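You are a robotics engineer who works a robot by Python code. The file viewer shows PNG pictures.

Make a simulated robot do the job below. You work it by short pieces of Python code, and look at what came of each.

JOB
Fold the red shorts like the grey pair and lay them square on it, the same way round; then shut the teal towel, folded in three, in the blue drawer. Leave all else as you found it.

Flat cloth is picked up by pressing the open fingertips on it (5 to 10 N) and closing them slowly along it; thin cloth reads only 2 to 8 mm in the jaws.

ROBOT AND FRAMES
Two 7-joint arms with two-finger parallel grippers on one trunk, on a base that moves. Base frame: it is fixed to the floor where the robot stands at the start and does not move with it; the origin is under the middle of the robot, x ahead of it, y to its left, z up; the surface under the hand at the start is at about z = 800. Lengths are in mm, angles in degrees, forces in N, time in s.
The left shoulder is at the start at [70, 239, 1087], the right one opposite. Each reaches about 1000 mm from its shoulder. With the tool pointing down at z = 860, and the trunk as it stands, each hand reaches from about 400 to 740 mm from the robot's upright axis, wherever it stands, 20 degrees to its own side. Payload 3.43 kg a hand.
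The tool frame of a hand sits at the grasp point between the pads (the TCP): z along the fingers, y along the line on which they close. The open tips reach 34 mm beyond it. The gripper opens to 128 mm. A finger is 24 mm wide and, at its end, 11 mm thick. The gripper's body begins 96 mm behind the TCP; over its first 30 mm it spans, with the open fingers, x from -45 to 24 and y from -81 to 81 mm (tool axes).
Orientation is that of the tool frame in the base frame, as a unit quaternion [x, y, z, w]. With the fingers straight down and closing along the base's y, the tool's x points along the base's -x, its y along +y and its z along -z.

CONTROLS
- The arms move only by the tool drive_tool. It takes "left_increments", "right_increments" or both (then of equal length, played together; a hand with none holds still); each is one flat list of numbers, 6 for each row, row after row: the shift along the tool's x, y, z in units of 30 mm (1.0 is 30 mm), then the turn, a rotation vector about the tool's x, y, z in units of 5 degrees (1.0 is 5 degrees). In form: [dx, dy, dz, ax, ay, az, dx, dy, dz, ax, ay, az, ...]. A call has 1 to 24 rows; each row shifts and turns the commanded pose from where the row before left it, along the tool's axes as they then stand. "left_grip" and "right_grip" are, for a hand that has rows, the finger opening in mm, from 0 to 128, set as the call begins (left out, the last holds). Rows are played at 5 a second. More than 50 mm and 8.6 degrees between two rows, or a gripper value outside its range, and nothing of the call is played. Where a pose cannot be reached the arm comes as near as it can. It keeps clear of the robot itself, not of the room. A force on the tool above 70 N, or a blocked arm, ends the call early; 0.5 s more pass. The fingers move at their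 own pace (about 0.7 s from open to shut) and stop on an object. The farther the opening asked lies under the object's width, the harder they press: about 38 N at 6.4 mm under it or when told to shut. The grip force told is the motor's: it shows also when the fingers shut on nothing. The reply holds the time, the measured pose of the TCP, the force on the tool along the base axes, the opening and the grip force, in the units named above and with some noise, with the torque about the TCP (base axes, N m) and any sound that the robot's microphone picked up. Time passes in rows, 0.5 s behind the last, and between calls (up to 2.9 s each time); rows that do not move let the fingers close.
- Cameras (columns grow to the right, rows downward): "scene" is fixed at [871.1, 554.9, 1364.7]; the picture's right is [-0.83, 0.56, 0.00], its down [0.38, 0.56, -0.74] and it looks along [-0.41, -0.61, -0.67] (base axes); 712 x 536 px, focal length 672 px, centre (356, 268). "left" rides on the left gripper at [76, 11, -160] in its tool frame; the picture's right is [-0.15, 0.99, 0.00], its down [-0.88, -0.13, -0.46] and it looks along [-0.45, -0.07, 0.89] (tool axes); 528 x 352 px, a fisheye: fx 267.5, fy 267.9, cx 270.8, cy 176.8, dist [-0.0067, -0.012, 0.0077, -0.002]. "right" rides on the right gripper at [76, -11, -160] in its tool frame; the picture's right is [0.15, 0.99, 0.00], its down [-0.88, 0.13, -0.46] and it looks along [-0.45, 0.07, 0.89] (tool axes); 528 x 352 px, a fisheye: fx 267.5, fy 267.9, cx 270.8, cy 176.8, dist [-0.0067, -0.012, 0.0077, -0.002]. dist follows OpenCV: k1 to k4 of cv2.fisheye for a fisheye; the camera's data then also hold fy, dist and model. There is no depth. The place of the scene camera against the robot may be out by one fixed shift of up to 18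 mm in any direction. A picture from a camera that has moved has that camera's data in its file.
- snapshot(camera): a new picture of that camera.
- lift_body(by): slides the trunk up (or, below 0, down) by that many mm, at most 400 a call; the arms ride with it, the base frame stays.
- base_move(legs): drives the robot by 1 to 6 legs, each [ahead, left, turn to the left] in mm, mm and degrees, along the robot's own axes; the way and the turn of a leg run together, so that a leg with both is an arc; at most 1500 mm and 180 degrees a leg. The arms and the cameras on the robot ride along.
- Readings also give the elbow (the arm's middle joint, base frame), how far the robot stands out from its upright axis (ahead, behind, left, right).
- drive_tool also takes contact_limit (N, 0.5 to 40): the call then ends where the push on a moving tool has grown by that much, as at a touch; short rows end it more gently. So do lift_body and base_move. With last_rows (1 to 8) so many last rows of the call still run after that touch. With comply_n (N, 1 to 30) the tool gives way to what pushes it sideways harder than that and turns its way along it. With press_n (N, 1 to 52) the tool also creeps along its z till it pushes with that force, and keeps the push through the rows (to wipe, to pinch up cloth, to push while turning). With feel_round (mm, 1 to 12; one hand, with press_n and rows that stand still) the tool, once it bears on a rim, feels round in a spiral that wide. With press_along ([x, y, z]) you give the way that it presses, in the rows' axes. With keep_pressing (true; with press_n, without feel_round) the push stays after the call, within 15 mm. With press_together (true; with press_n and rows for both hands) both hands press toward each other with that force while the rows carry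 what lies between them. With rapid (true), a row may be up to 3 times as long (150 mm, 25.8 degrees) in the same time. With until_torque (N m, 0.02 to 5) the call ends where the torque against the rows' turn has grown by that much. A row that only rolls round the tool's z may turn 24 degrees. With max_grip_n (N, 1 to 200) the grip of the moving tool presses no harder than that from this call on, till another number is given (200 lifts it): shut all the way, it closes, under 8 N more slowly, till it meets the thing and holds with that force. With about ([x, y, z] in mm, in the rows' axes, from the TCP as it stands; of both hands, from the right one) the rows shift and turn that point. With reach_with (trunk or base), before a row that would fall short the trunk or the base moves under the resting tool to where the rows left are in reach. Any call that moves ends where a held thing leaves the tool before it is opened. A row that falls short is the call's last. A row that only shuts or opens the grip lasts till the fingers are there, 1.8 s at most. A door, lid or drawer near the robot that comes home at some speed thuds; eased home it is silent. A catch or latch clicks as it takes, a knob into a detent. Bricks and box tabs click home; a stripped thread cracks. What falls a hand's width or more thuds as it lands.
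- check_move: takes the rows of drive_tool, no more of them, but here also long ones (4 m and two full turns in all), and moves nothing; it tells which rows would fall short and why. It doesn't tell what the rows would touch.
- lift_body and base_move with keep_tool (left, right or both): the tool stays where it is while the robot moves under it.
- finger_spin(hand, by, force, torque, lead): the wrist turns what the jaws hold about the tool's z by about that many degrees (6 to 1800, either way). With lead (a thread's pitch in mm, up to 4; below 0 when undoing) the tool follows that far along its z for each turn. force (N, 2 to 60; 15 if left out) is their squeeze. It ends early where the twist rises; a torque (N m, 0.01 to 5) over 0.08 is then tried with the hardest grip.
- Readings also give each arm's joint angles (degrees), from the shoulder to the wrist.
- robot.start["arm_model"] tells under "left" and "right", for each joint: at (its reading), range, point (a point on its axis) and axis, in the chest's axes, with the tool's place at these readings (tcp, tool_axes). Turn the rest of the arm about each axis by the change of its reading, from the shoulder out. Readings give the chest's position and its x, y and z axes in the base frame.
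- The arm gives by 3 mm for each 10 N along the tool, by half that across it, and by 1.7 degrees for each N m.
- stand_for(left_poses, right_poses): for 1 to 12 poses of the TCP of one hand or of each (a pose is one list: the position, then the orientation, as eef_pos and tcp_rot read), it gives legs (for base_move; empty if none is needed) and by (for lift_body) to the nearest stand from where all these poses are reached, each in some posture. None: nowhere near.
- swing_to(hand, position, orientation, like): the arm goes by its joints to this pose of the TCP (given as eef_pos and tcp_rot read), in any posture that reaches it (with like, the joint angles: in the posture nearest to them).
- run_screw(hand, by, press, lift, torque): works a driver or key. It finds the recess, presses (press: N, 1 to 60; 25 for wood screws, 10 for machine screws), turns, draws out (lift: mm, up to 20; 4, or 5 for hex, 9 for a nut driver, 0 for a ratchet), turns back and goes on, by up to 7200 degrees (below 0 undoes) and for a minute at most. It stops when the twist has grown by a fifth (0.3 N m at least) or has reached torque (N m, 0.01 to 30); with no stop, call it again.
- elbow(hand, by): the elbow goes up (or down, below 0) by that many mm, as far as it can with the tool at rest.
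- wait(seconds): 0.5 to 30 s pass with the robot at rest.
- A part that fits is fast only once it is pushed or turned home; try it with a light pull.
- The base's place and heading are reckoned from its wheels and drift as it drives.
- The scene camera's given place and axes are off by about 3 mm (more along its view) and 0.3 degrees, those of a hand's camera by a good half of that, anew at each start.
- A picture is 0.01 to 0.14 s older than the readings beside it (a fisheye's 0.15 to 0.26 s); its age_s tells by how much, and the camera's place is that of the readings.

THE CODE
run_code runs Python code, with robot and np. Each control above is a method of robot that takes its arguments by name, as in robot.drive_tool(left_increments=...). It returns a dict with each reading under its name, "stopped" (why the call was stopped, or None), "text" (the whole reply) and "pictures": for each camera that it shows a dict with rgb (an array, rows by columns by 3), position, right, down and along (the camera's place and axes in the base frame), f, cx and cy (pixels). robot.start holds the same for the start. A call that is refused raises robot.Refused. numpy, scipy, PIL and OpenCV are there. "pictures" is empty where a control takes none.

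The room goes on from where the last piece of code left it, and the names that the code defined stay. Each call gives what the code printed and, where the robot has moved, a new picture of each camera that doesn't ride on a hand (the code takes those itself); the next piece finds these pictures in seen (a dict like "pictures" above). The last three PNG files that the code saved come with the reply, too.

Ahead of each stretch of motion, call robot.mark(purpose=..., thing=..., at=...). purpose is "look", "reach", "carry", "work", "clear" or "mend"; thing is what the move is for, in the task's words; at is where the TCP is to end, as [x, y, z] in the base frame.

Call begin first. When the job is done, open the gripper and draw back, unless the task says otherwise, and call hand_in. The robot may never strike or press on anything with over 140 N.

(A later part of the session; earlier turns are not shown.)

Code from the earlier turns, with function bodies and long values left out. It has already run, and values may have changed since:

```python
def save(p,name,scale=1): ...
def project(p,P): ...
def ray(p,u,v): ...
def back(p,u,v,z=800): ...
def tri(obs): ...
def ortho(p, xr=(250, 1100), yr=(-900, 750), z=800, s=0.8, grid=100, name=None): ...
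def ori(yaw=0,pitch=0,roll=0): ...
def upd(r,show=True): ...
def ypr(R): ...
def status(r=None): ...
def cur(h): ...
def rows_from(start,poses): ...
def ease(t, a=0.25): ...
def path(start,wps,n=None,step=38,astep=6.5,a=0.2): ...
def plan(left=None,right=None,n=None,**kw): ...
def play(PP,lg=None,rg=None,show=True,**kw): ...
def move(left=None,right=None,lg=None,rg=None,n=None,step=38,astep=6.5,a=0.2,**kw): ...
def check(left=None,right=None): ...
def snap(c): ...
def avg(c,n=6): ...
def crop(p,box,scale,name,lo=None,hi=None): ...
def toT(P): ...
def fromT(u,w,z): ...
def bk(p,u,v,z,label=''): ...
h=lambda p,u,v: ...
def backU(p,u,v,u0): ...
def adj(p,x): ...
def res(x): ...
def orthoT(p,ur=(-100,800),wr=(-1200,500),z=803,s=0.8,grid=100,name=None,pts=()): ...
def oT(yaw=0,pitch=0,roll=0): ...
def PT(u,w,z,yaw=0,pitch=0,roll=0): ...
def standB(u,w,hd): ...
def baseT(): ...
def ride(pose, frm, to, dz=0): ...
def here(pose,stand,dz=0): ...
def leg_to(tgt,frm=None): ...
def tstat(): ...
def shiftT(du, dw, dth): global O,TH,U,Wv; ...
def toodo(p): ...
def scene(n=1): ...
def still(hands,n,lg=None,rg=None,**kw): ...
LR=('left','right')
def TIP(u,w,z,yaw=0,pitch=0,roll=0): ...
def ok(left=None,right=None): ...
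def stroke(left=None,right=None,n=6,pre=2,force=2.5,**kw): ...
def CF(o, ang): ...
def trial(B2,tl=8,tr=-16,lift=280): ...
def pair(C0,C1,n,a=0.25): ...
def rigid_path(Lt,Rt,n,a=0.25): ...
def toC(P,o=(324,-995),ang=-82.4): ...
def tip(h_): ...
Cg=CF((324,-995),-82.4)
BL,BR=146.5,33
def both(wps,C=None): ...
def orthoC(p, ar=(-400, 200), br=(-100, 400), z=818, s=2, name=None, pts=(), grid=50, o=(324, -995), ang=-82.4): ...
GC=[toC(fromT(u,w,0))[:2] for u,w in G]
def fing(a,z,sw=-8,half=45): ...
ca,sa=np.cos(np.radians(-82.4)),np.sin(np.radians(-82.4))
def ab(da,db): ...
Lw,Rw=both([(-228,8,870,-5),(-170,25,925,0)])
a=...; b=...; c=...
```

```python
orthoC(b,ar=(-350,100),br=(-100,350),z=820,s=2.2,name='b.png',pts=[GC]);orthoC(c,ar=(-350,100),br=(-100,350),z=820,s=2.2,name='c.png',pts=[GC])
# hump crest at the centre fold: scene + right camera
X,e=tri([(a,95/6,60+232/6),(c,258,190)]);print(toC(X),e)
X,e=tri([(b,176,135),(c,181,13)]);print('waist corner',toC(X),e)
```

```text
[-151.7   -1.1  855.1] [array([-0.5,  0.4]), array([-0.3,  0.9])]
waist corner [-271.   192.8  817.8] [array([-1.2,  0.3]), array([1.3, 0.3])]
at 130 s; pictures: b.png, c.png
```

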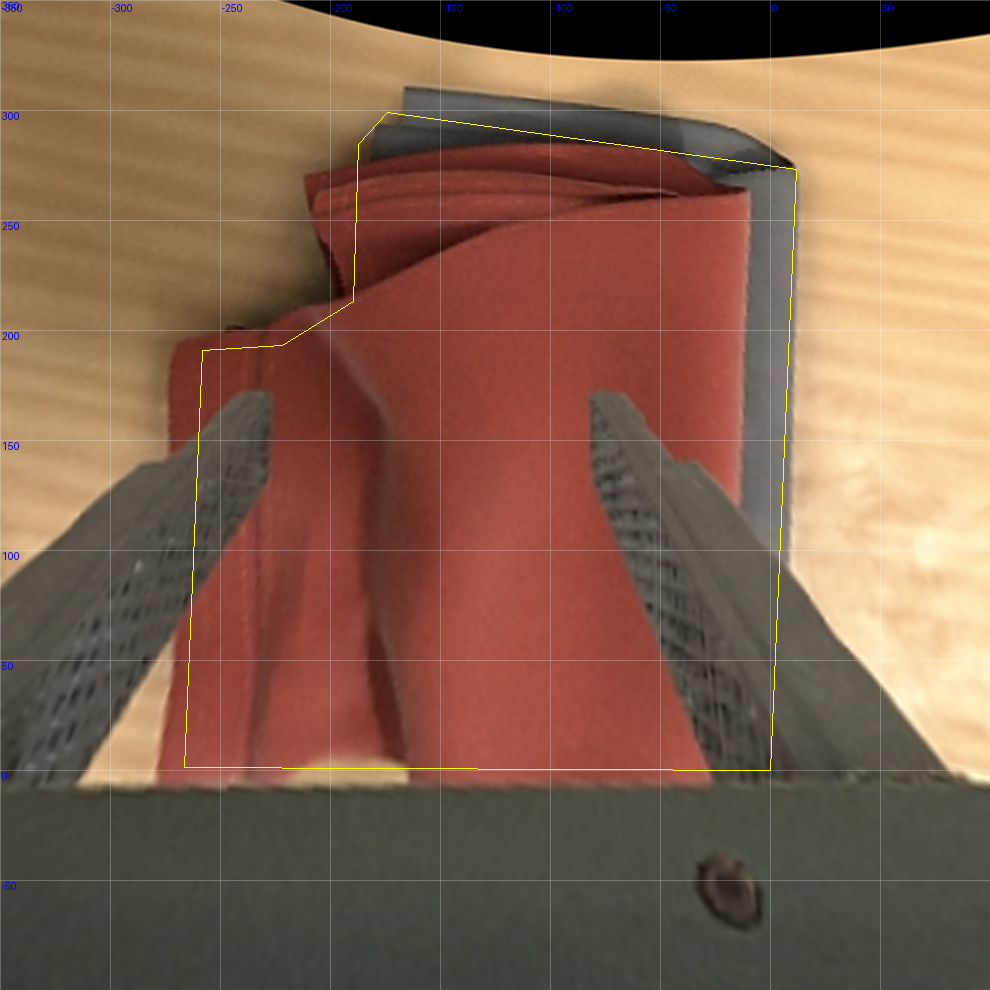

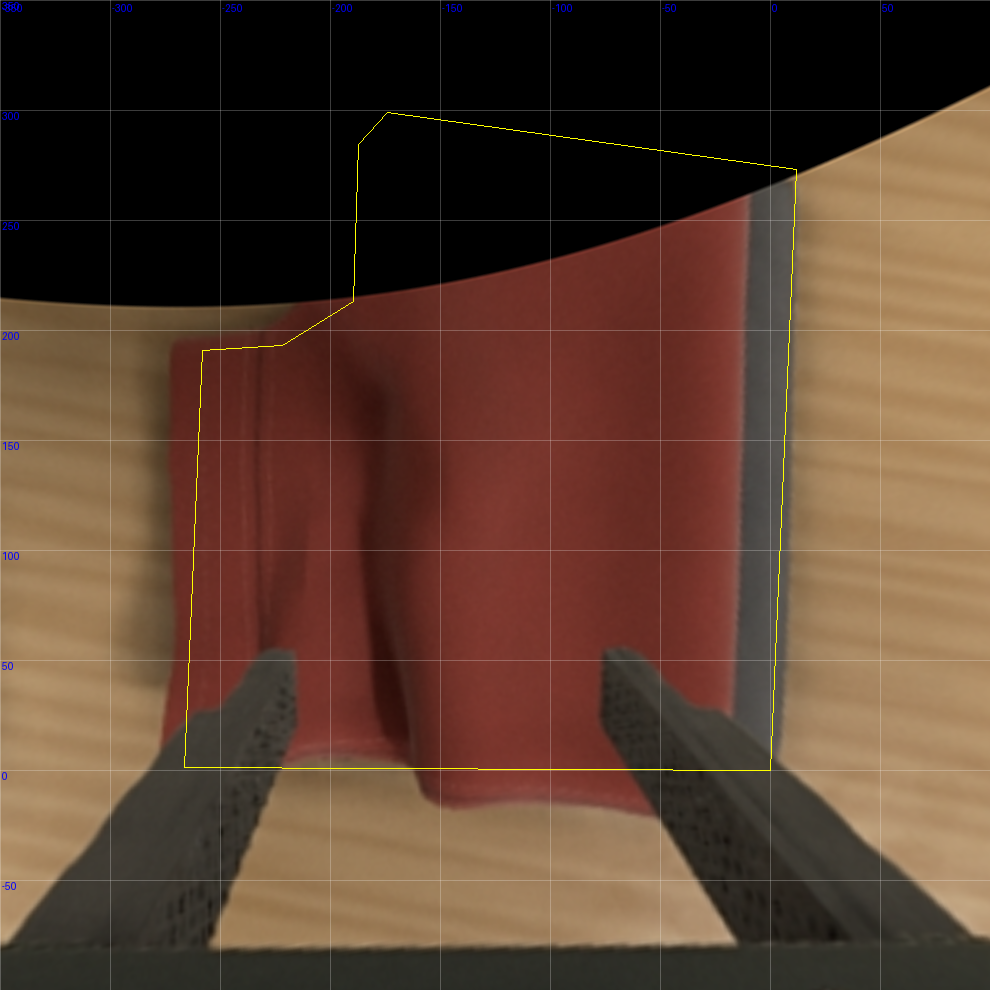

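```python
Lw=[Cg(-75,208,880,7,0),Cg(-58,208,832,7,0)];Rw=[Cg(-80,48,880,-7,0),Cg(-66,45,832,-7,0)]
if ok(Lw,Rw):
    robot.mark(purpose='mend',thing='red shorts: flatten the hump',at=list(Cg(-34,220,825,7,0)[0]))
    move(left=Lw,right=Rw,lg=2,rg=2,n=6)
    still(LR,5,press_n=4,keep_pressing=True)
    stroke(left=ab(24,12),right=ab(26,14),pre=1,n=6,force=4);tstat()
    a=scene(2);b=avg('left',3);c=avg('right',3)
    orthoC(b,ar=(-350,100),br=(-100,350),z=820,s=2.2,name='b.png',pts=[GC]);orthoC(c,ar=(-350,100),br=(-100,350),z=820,s=2.2,name='c.png',pts=[GC]);crop(a,(0,60,110,230),6,'a.png')
```

```text
every row is in reach
t 131.8 stopped None base [315.1, -473.3, -19.2] chest z 1381.6
  left [1000.5 -575.2  866.4] ypr [-164.3    7.2    0.1] F [-0.8 -0.5  0.2] w 0.0 g 29.7 q [  71   18 -100   61   89  -68 -102]
  right [ 833.4 -613.6  866.4] ypr [-164.3   -7.2    0.1] F [0.  0.4 0.3] w 0.0 g 30.2 q [  69   11 -106   93 -119   68   56]
  > left joints allow a turn about the tool's z of: [60.0, -270.0]
  > right joints allow a turn about the tool's z of: [160.0, -240.0]
t 133.0 stopped None base [315.1, -473.3, -19.2] chest z 1381.6
  left [ 999.6 -575.6  861.3] ypr [-164.3    7.1    0.1] F [ 0.3 -0.3  2.2] w 0.0 g 30.1 q [  70   18 -100   60   88  -68 -102]
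  right [ 833.7 -613.   862.1] ypr [-164.3   -7.3    0.2] F [ 0.  -0.1  1.7] w 0.0 g 29.3 q [  69   11 -107   92 -120   67   56]
  > left joints allow a turn about the tool's z of: [60.0, -270.0]
  > right joints allow a turn about the tool's z of: [160.0, -240.0]
t 134.8 stopped None base [315.1, -473.3, -19.2] chest z 1381.5
  left [1016.5 -594.9  859.7] ypr [-164.2    7.3   -0.1] F [-3.5  1.9  3.8] w 0.0 g 29.2 q [  70   14  -99   51   90  -69 -108]
  right [ 853.8 -634.2  860.7] ypr [-164.5   -7.2    0.1] F [-1.7  1.4  2.2] w 0.0 g 29.7 q [  69   12 -106   89 -117   66   51]
  > left joints allow a turn about the tool's z of: [60.0, -280.0]
  > right joints allow a turn about the tool's z of: [160.0, -230.0]
base T [-137.7 -713.2  -27.3]
  left T [ 539.5 -932.4  859.7] ypr [-172.3    7.3   -0.1] elbow [ 418.1 -653.6 1230. ]
  right T [ 372.9 -948.4  860.7] ypr [-172.6   -7.2    0.1] elbow [  139.4 -1192.7  1222. ]
at 135 s; pictures: scene, b.png, c.png, a.png
```

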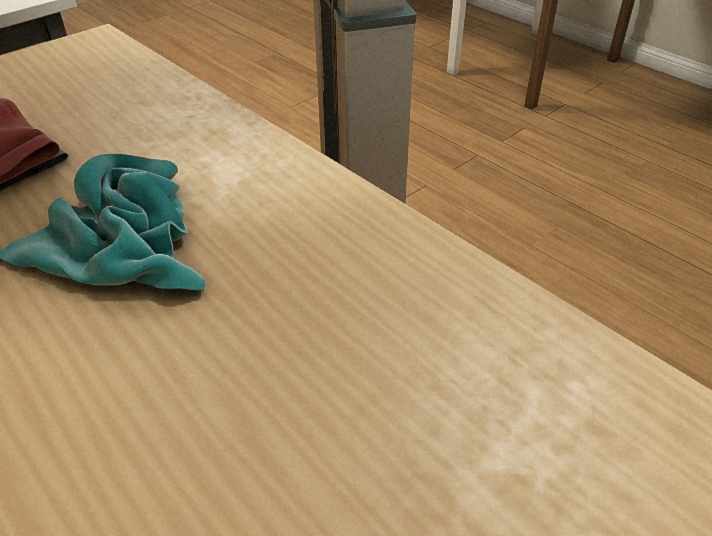

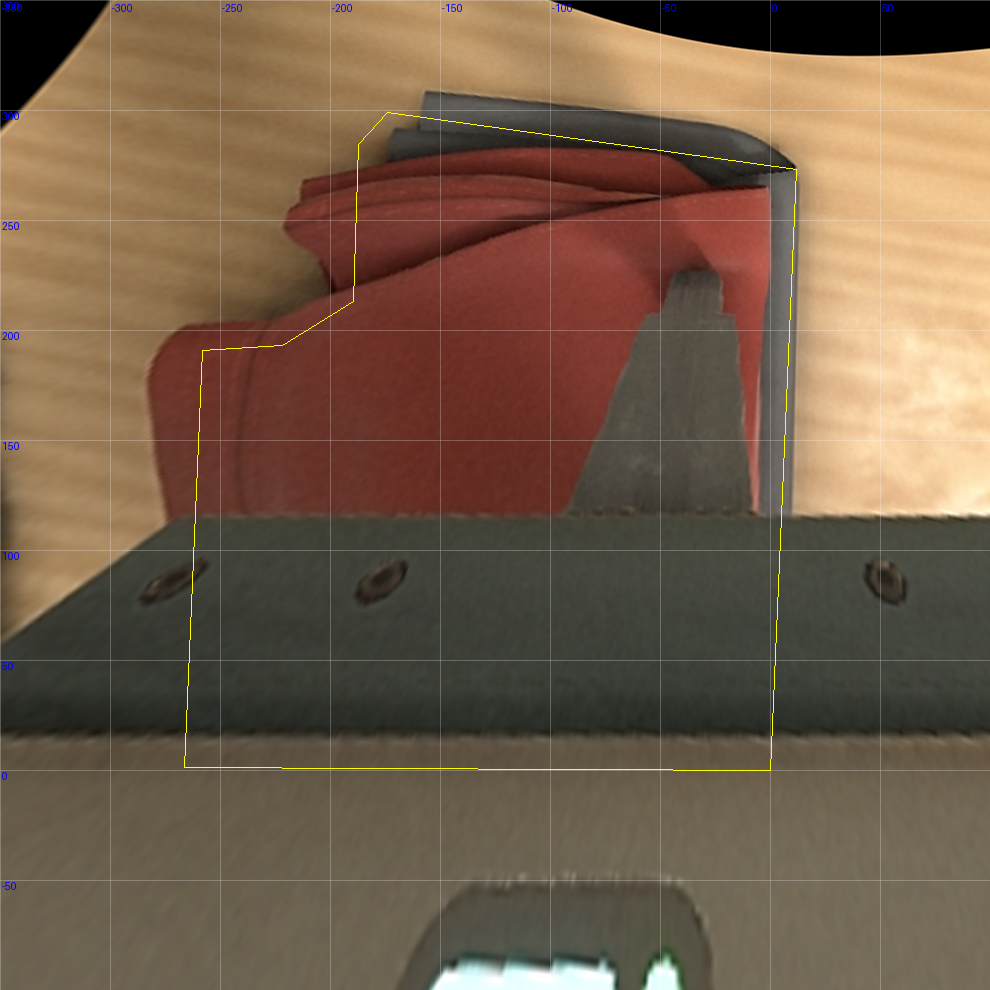

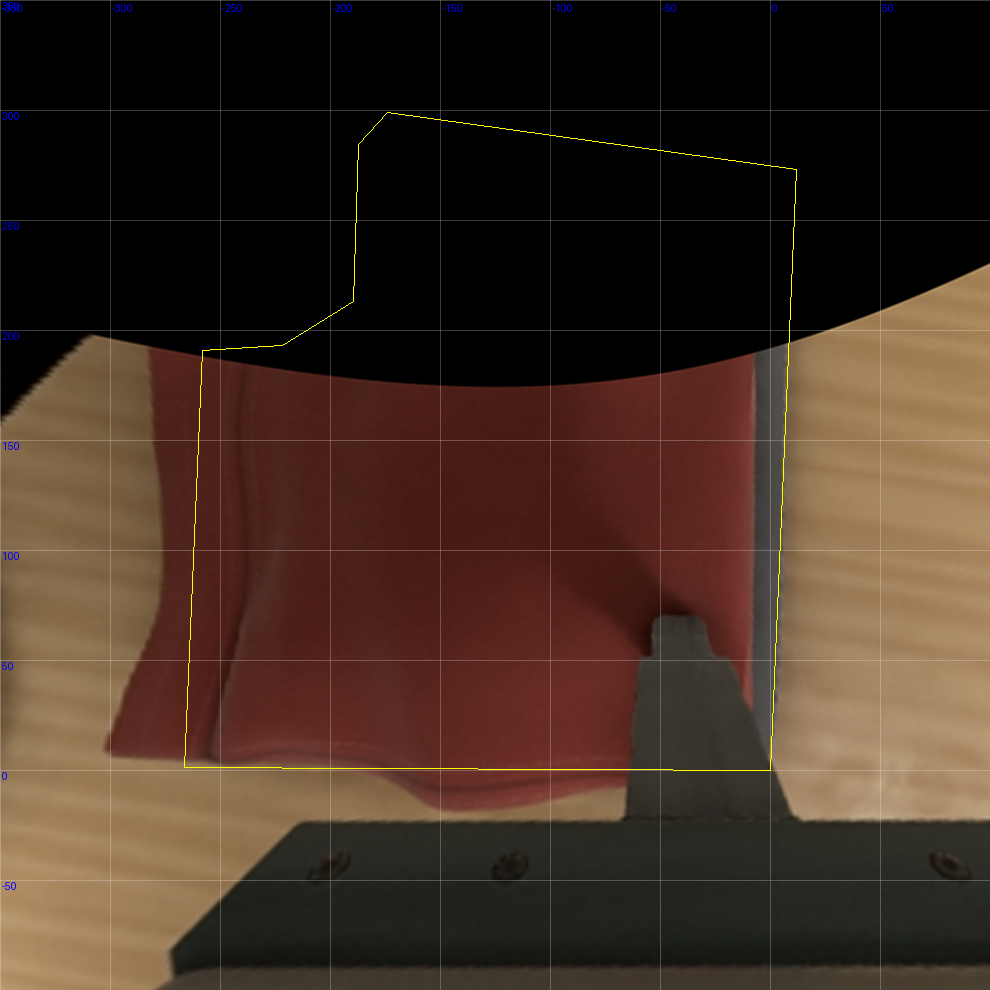

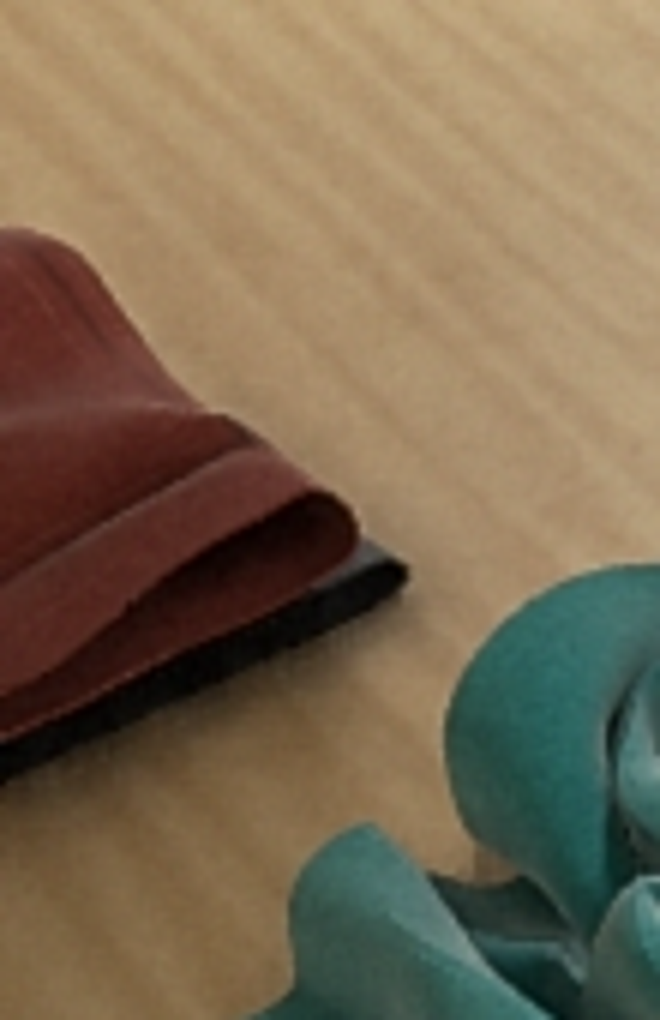

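```python
Lw=[Cg(-45,218,868,7,0),Cg(-110,200,878,7,0),Cg(-135,195,832,7,0)];Rw=[Cg(-50,56,868,-7,0),Cg(-110,42,878,-7,0),Cg(-138,35,832,-7,0)]
if ok(Lw,Rw):
    robot.mark(purpose='mend',thing='red shorts: pat the stack flat',at=list(Lw[-1][0]))
    move(left=Lw,right=Rw,step=26)
    still(LR,5,press_n=4);tstat()
    a=scene(2);b=avg('left',3);c=avg('right',3)
    orthoC(b,ar=(-350,100),br=(-100,350),z=820,s=2.2,name='b.png',pts=[GC]);orthoC(c,ar=(-350,100),br=(-100,350),z=820,s=2.2,name='c.png',pts=[GC]);save(b,'l.png',2)
```

```text
every row is in reach
t 137.5 stopped None base [315.1, -473.3, -19.2] chest z 1382.9
  left [ 967.8 -503.2  863.6] ypr [-164.3    6.8    0.5] F [-0.9 -0.7  0.5] w 0.0 g 29.8 q [  70   30 -101   78   83  -66  -96]
  right [ 805.4 -545.7  865.5] ypr [-164.4   -6.9    0.1] F [ 0.5 -0.4  3.3] w 0.0 g 29.4 q [  67    5 -106   94 -122   72   63]
  > left joints allow a turn about the tool's z of: [70.0, -270.0]
  > right joints allow a turn about the tool's z of: [150.0, -250.0]
t 138.9 stopped None base [315.1, -473.3, -19.2] chest z 1382.9
  left [ 968.1 -503.5  860.3] ypr [-164.3    6.8    0.5] F [-0.3 -0.8  3.2] w 0.0 g 29.5 q [  70   30 -101   77   83  -66  -96]
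  right [ 805.5 -545.   864.8] ypr [-164.3   -6.9    0. ] F [ 0.1 -0.5  3.7] w 0.0 g 29.6 q [  66    5 -106   94 -122   71   63]
  > left joints allow a turn about the tool's z of: [70.0, -270.0]
  > right joints allow a turn about the tool's z of: [150.0, -250.0]
base T [-137.7 -713.2  -27.3]
  left T [ 504.5 -835.1  860.3] ypr [-172.4    6.8    0.5] elbow [ 440.  -535.5 1242. ]
  right T [ 337.7 -853.3  864.8] ypr [-172.4   -6.9    0. ] elbow [  159.6 -1143.1  1204. ]
at 139 s; pictures: scene, b.png, c.png, l.png
```

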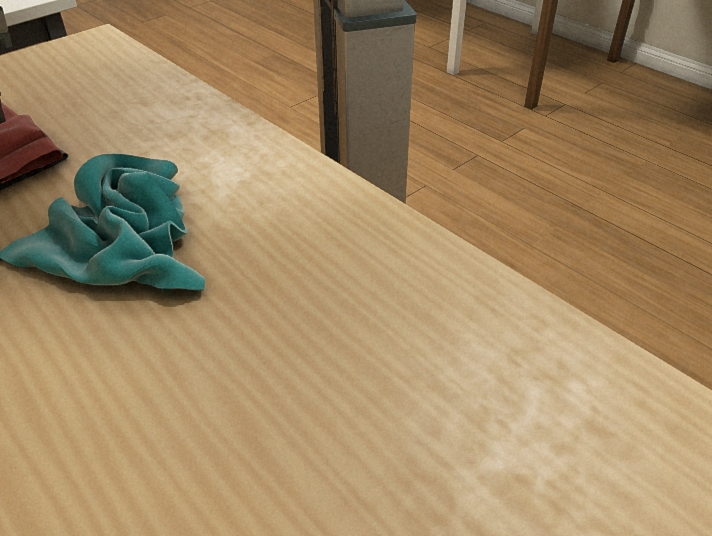

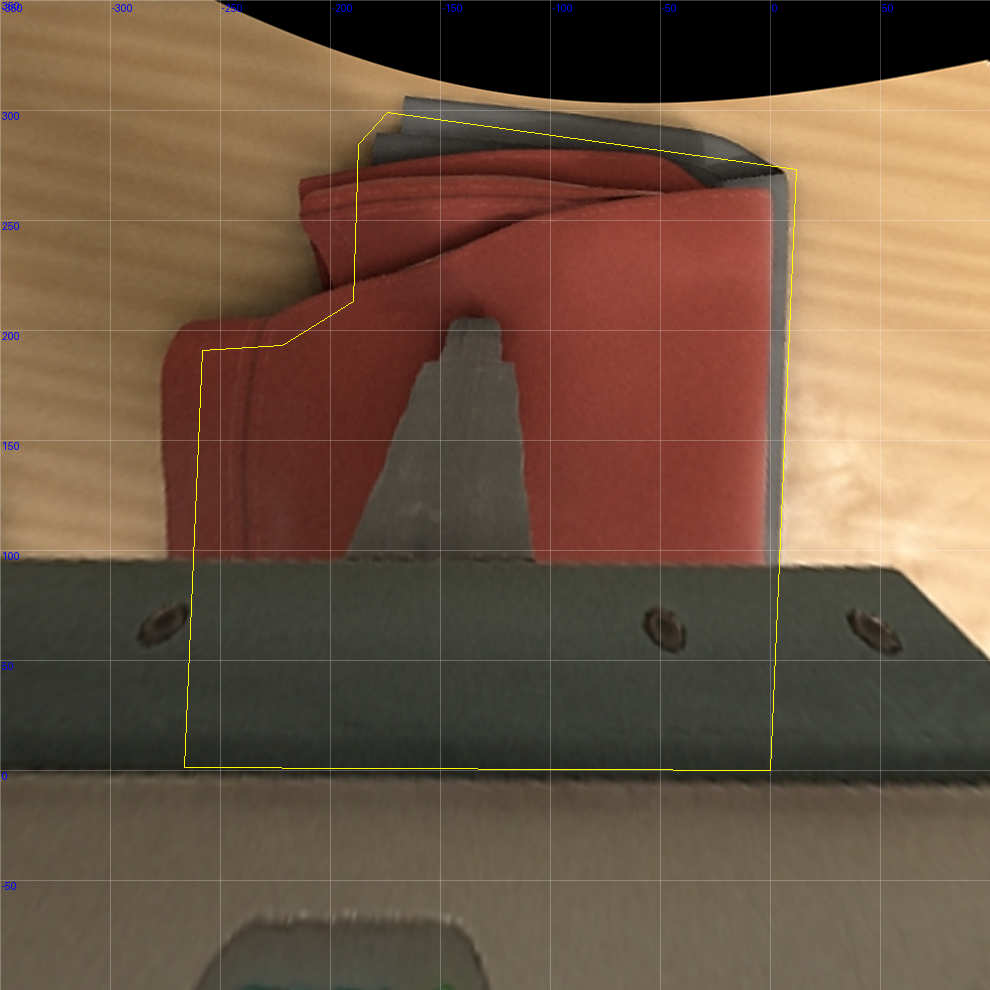

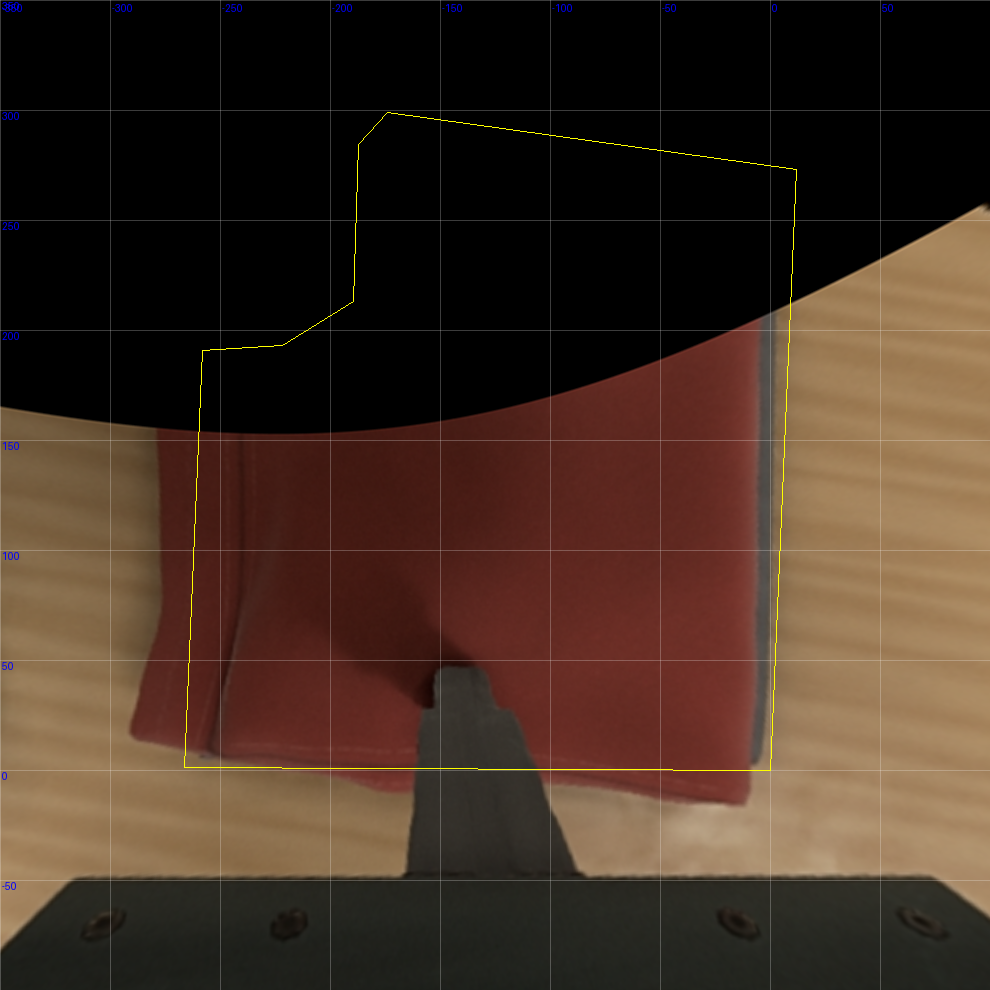

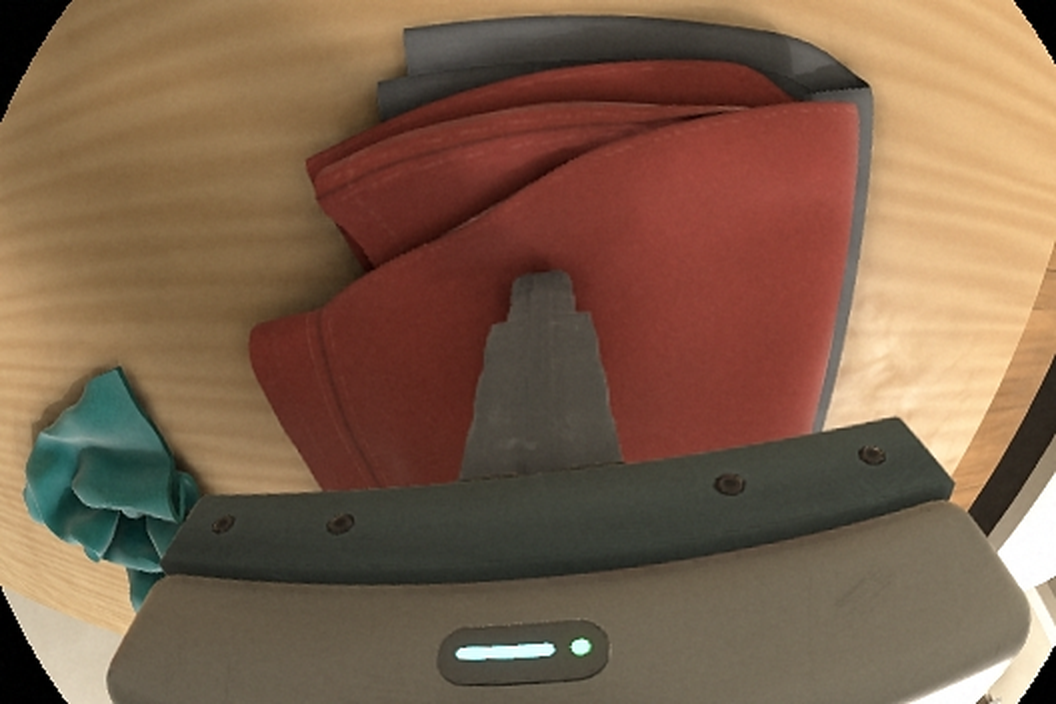

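```python
Lw=[Cg(-140,198,858,7,0),Cg(-172,240,858,5,0),Cg(-180,247,822,4,0)]
if ok(Lw):
    robot.mark(purpose='mend',thing='red shorts: square the hem corner',at=list(Cg(-168,279,815,4,0)[0]))
    move(left=Lw,step=24)
    still(('left',),6,press_n=4,keep_pressing=True)
    stroke(left=ab(12,33),pre=1,n=6,force=4);tstat()
    b=avg('left',3)
    orthoC(b,ar=(-350,100),br=(-100,380),z=818,s=2.2,name='b.png',pts=[GC]);save(b,'l.png',2)
```

```text
every row is in reach
t 141.0 stopped None base [315.1, -473.3, -19.2] chest z 1383.8
  left [1003.2 -446.1  855.8] ypr [-164.7    3.8   -0. ] F [-1.2 -0.8  2. ] w 0.0 g 29.2 q [  69   34 -101   76   82  -65 -101]
  right [ 805.3 -545.5  864.9] ypr [-164.3   -6.9    0. ] F [ 0.3 -0.4  3.4] w 0.0 g 30.2 q [  66    5 -106   94 -122   71   63]
  > left joints allow a turn about the tool's z of: [70.0, -280.0]
t 142.4 stopped None base [315.1, -473.3, -19.2] chest z 1383.8
  left [1003.  -446.1  855.2] ypr [-164.7    3.7   -0. ] F [-1.  -0.9  4. ] w 0.0 g 29.4 q [  69   34 -101   76   82  -65 -101]
  right [ 805.3 -545.4  864.9] ypr [-164.3   -6.9    0. ] F [ 0.3 -0.4  3.2] w 0.0 g 29.7 q [  66    5 -106   94 -122   71   63]
  > left joints allow a turn about the tool's z of: [70.0, -280.0]
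t 144.4 stopped None base [315.2, -473.3, -19.2] chest z 1383.8
  left [1037.9 -448.6  853.4] ypr [-164.7    3.9   -0.1] F [-2.6 -0.1  2.7] w 0.0 g 29.7 q [  69   31  -99   66   85  -66 -109]
  right [ 804.9 -545.7  864.7] ypr [-164.4   -6.9    0.1] F [ 0.8 -0.7  2. ] w 0.0 g 29.4 q [  66    5 -106   94 -122   71   63]
  > left joints allow a turn about the tool's z of: [60.0, -280.0]
base T [-137.6 -713.2  -27.3]
  left T [ 581.3 -790.6  853.4] ypr [-172.8    3.9   -0.1] elbow [ 439.4 -525.3 1241. ]
  right T [ 337.  -853.9  864.7] ypr [-172.5   -6.9    0.1] elbow [  159.4 -1144.   1204. ]
at 145 s; pictures: scene, b.png, l.png
```

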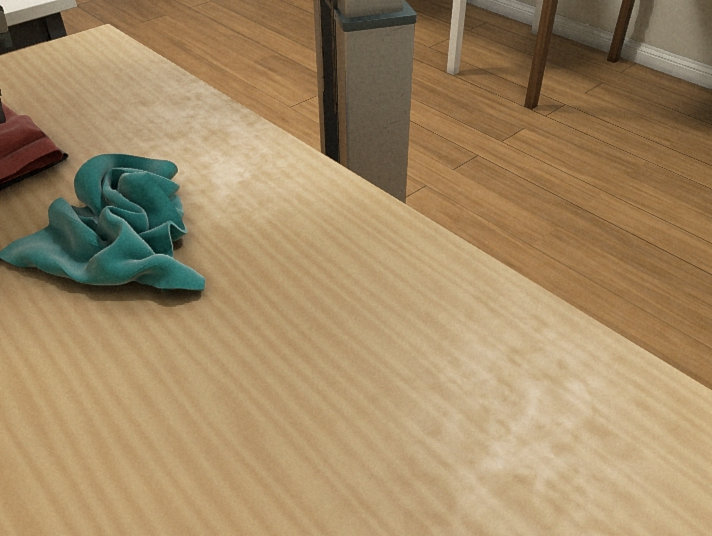

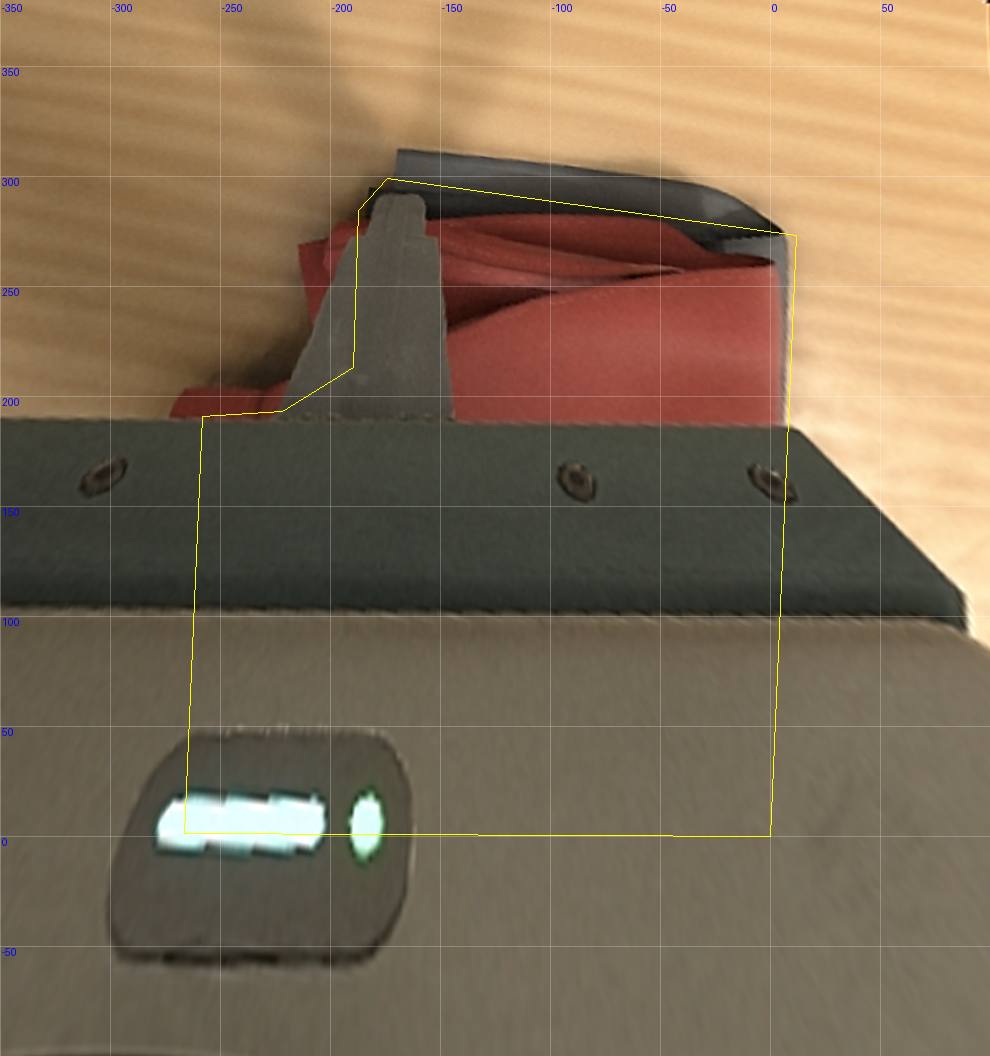

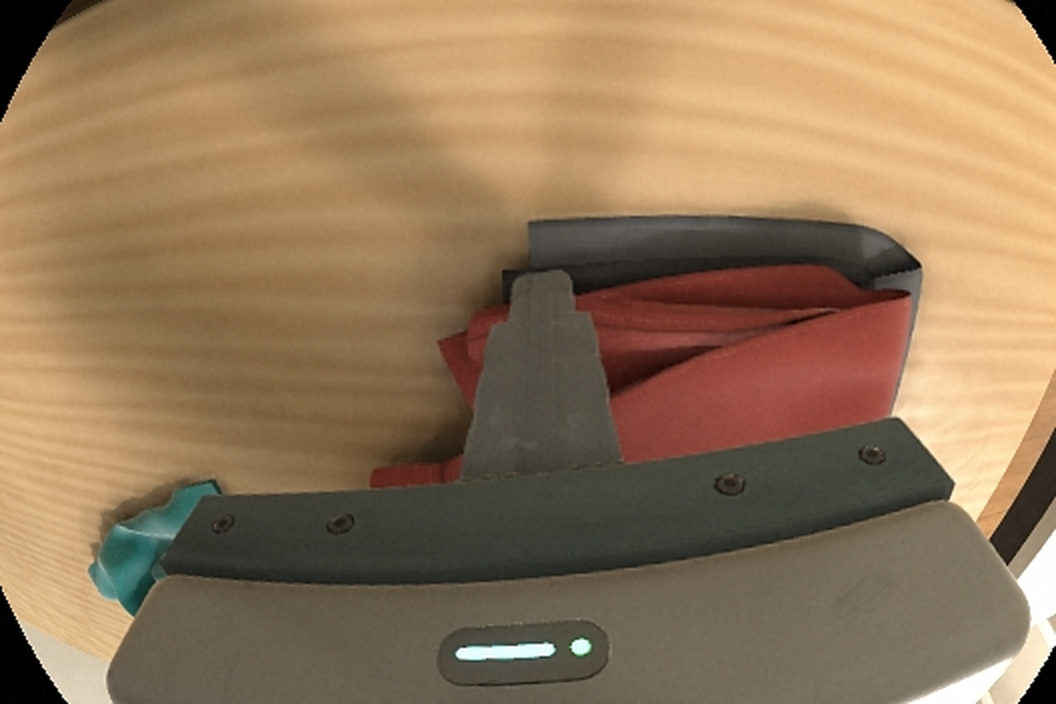

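```python
D1=standB(-170,-600,12)
Lp=here(TIP(305,-365,960,-65),D1);Rp=here(TIP(432,-563,960,-74),D1)
Lw=[Cg(-168,280,880,4,0),Lp];Rw=[Cg(-138,35,890,-7,0),Rp]
print(toT(Lp[0]),toT(Rp[0]))
if ok(Lw,Rw):
    robot.mark(purpose='clear',thing='red shorts',at=list(Lp[0]))
    move(left=Lw,right=Rw);tstat()
    a=scene(2);b=avg('left',4);c=avg('right',4)
    orthoC(b,ar=(-350,100),br=(-100,380),z=822,s=2,name='b.png',pts=[GC]);orthoC(c,ar=(-350,100),br=(-100,380),z=822,s=2,name='c.png',pts=[GC]);crop(a,(0,60,110,230),6,'a.png')
```

```text
[ 378.8 -832.2  994. ] [  351.7 -1065.9   994. ]
every row is in reach
t 148.8 stopped None base [315.1, -473.3, -19.2] chest z 1382.2
  left [ 843.9 -520.   992.5] ypr [-96.2  -0.2   0.1] F [-0.4 -0.3  0.1] w 0.0 g 29.8 q [ 77  34 -97 114  73 -81   5]
  right [ 849.7 -754.2  993.5] ypr [-105.2    0.1   -0.2] F [-0.7  0.1 -0.1] w 0.0 g 29.6 q [  85   24 -106   96  -97   73  -20]
  > left joints allow a turn about the tool's z of: [180.0, -180.0]
  > right joints allow a turn about the tool's z of: [190.0, -150.0]
base T [-137.7 -713.2  -27.3]
  left T [ 379.2 -833.9  992.5] ypr [-104.3   -0.2    0.1] elbow [ 453.8 -509.2 1292. ]
  right T [  352.  -1066.6   993.5] ypr [-113.3    0.1   -0.2] elbow [  103.5 -1274.5  1336. ]
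at 149 s; pictures: scene, b.png, c.png, a.png
```

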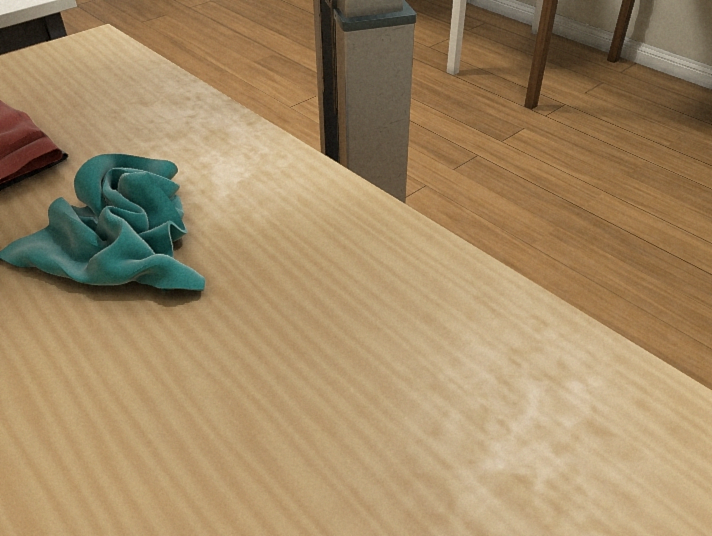

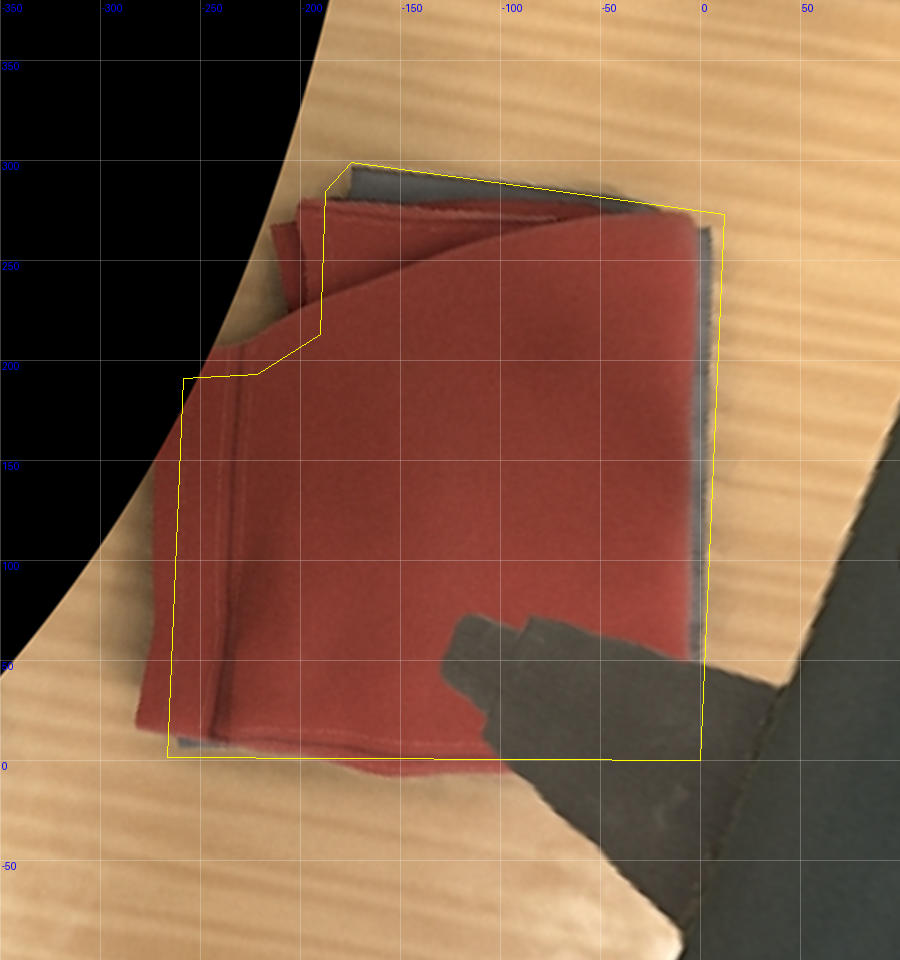

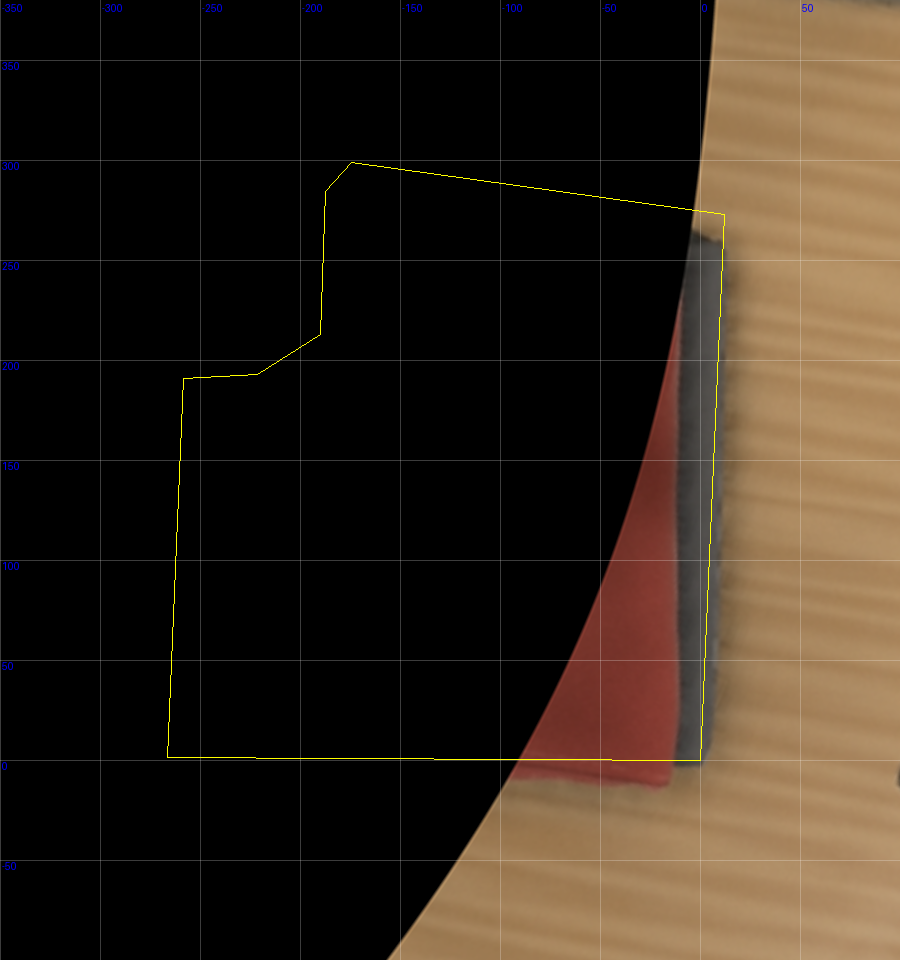

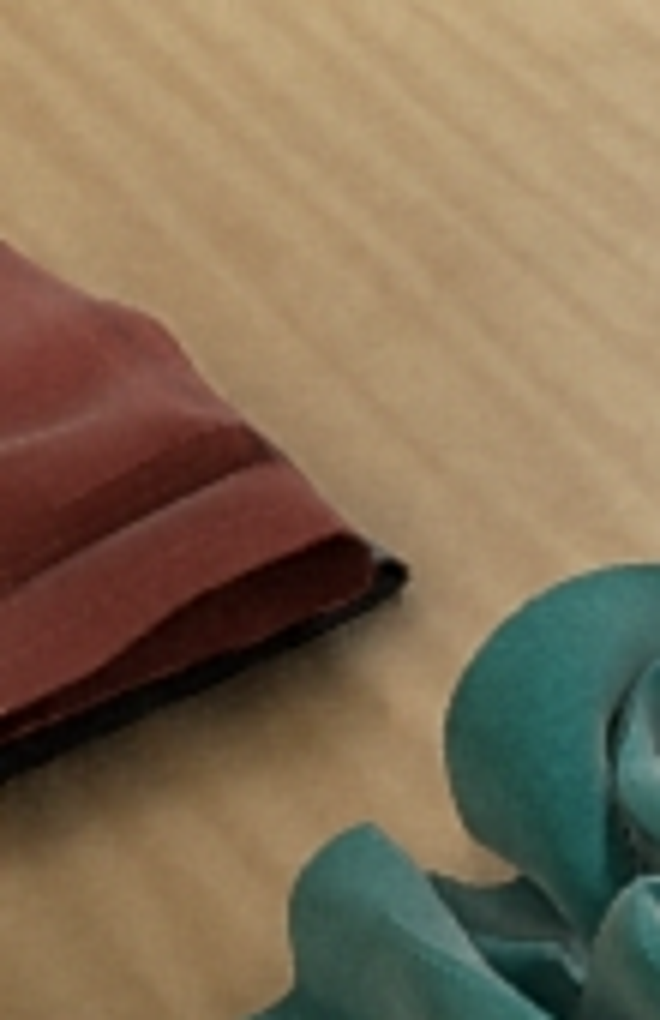

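```python
robot.mark(purpose='reach',thing='teal towel, two corners',at=list(TIP(432,-563,960,-74)[0]))
r=upd(robot.base_move(legs=[leg_to(D1)]));tstat()
a=scene(3);b=avg('left',5);c=avg('right',5)
orthoT(b,(150,520),(-700,-250),z=803,s=2.4,grid=50,name='b.png');orthoT(c,(150,520),(-900,-400),z=803,s=2.4,grid=50,name='c.png');save(b,'l.png',2)
```

```text
t 151.2 stopped None base [267.5, -366.6, 20.9] chest z 1382.2
  left [702.7 -59.1 991.9] ypr [-56.3  -0.3  -0. ] F [-0.2 -0.5  0.5] w 0.0 g 30.0 q [ 76  34 -97 114  73 -81   5]
  right [ 857.4 -235.2  992.5] ypr [-65.3  -0.1  -0.1] F [-1.  -0.7 -0.4] w 0.0 g 30.0 q [  84   24 -106   96  -98   73  -20]
base T [-169.8 -600.8   12.8]
  left T [ 304.4 -357.7  991.9] ypr [-64.4  -0.3  -0. ] elbow [ 153.1  -60.3 1292. ]
  right T [ 432.7 -553.9  992.5] ypr [-73.4  -0.1  -0.1] elbow [ 374.8 -872.7 1335. ]
at 151 s; pictures: scene, b.png, c.png, l.png
```

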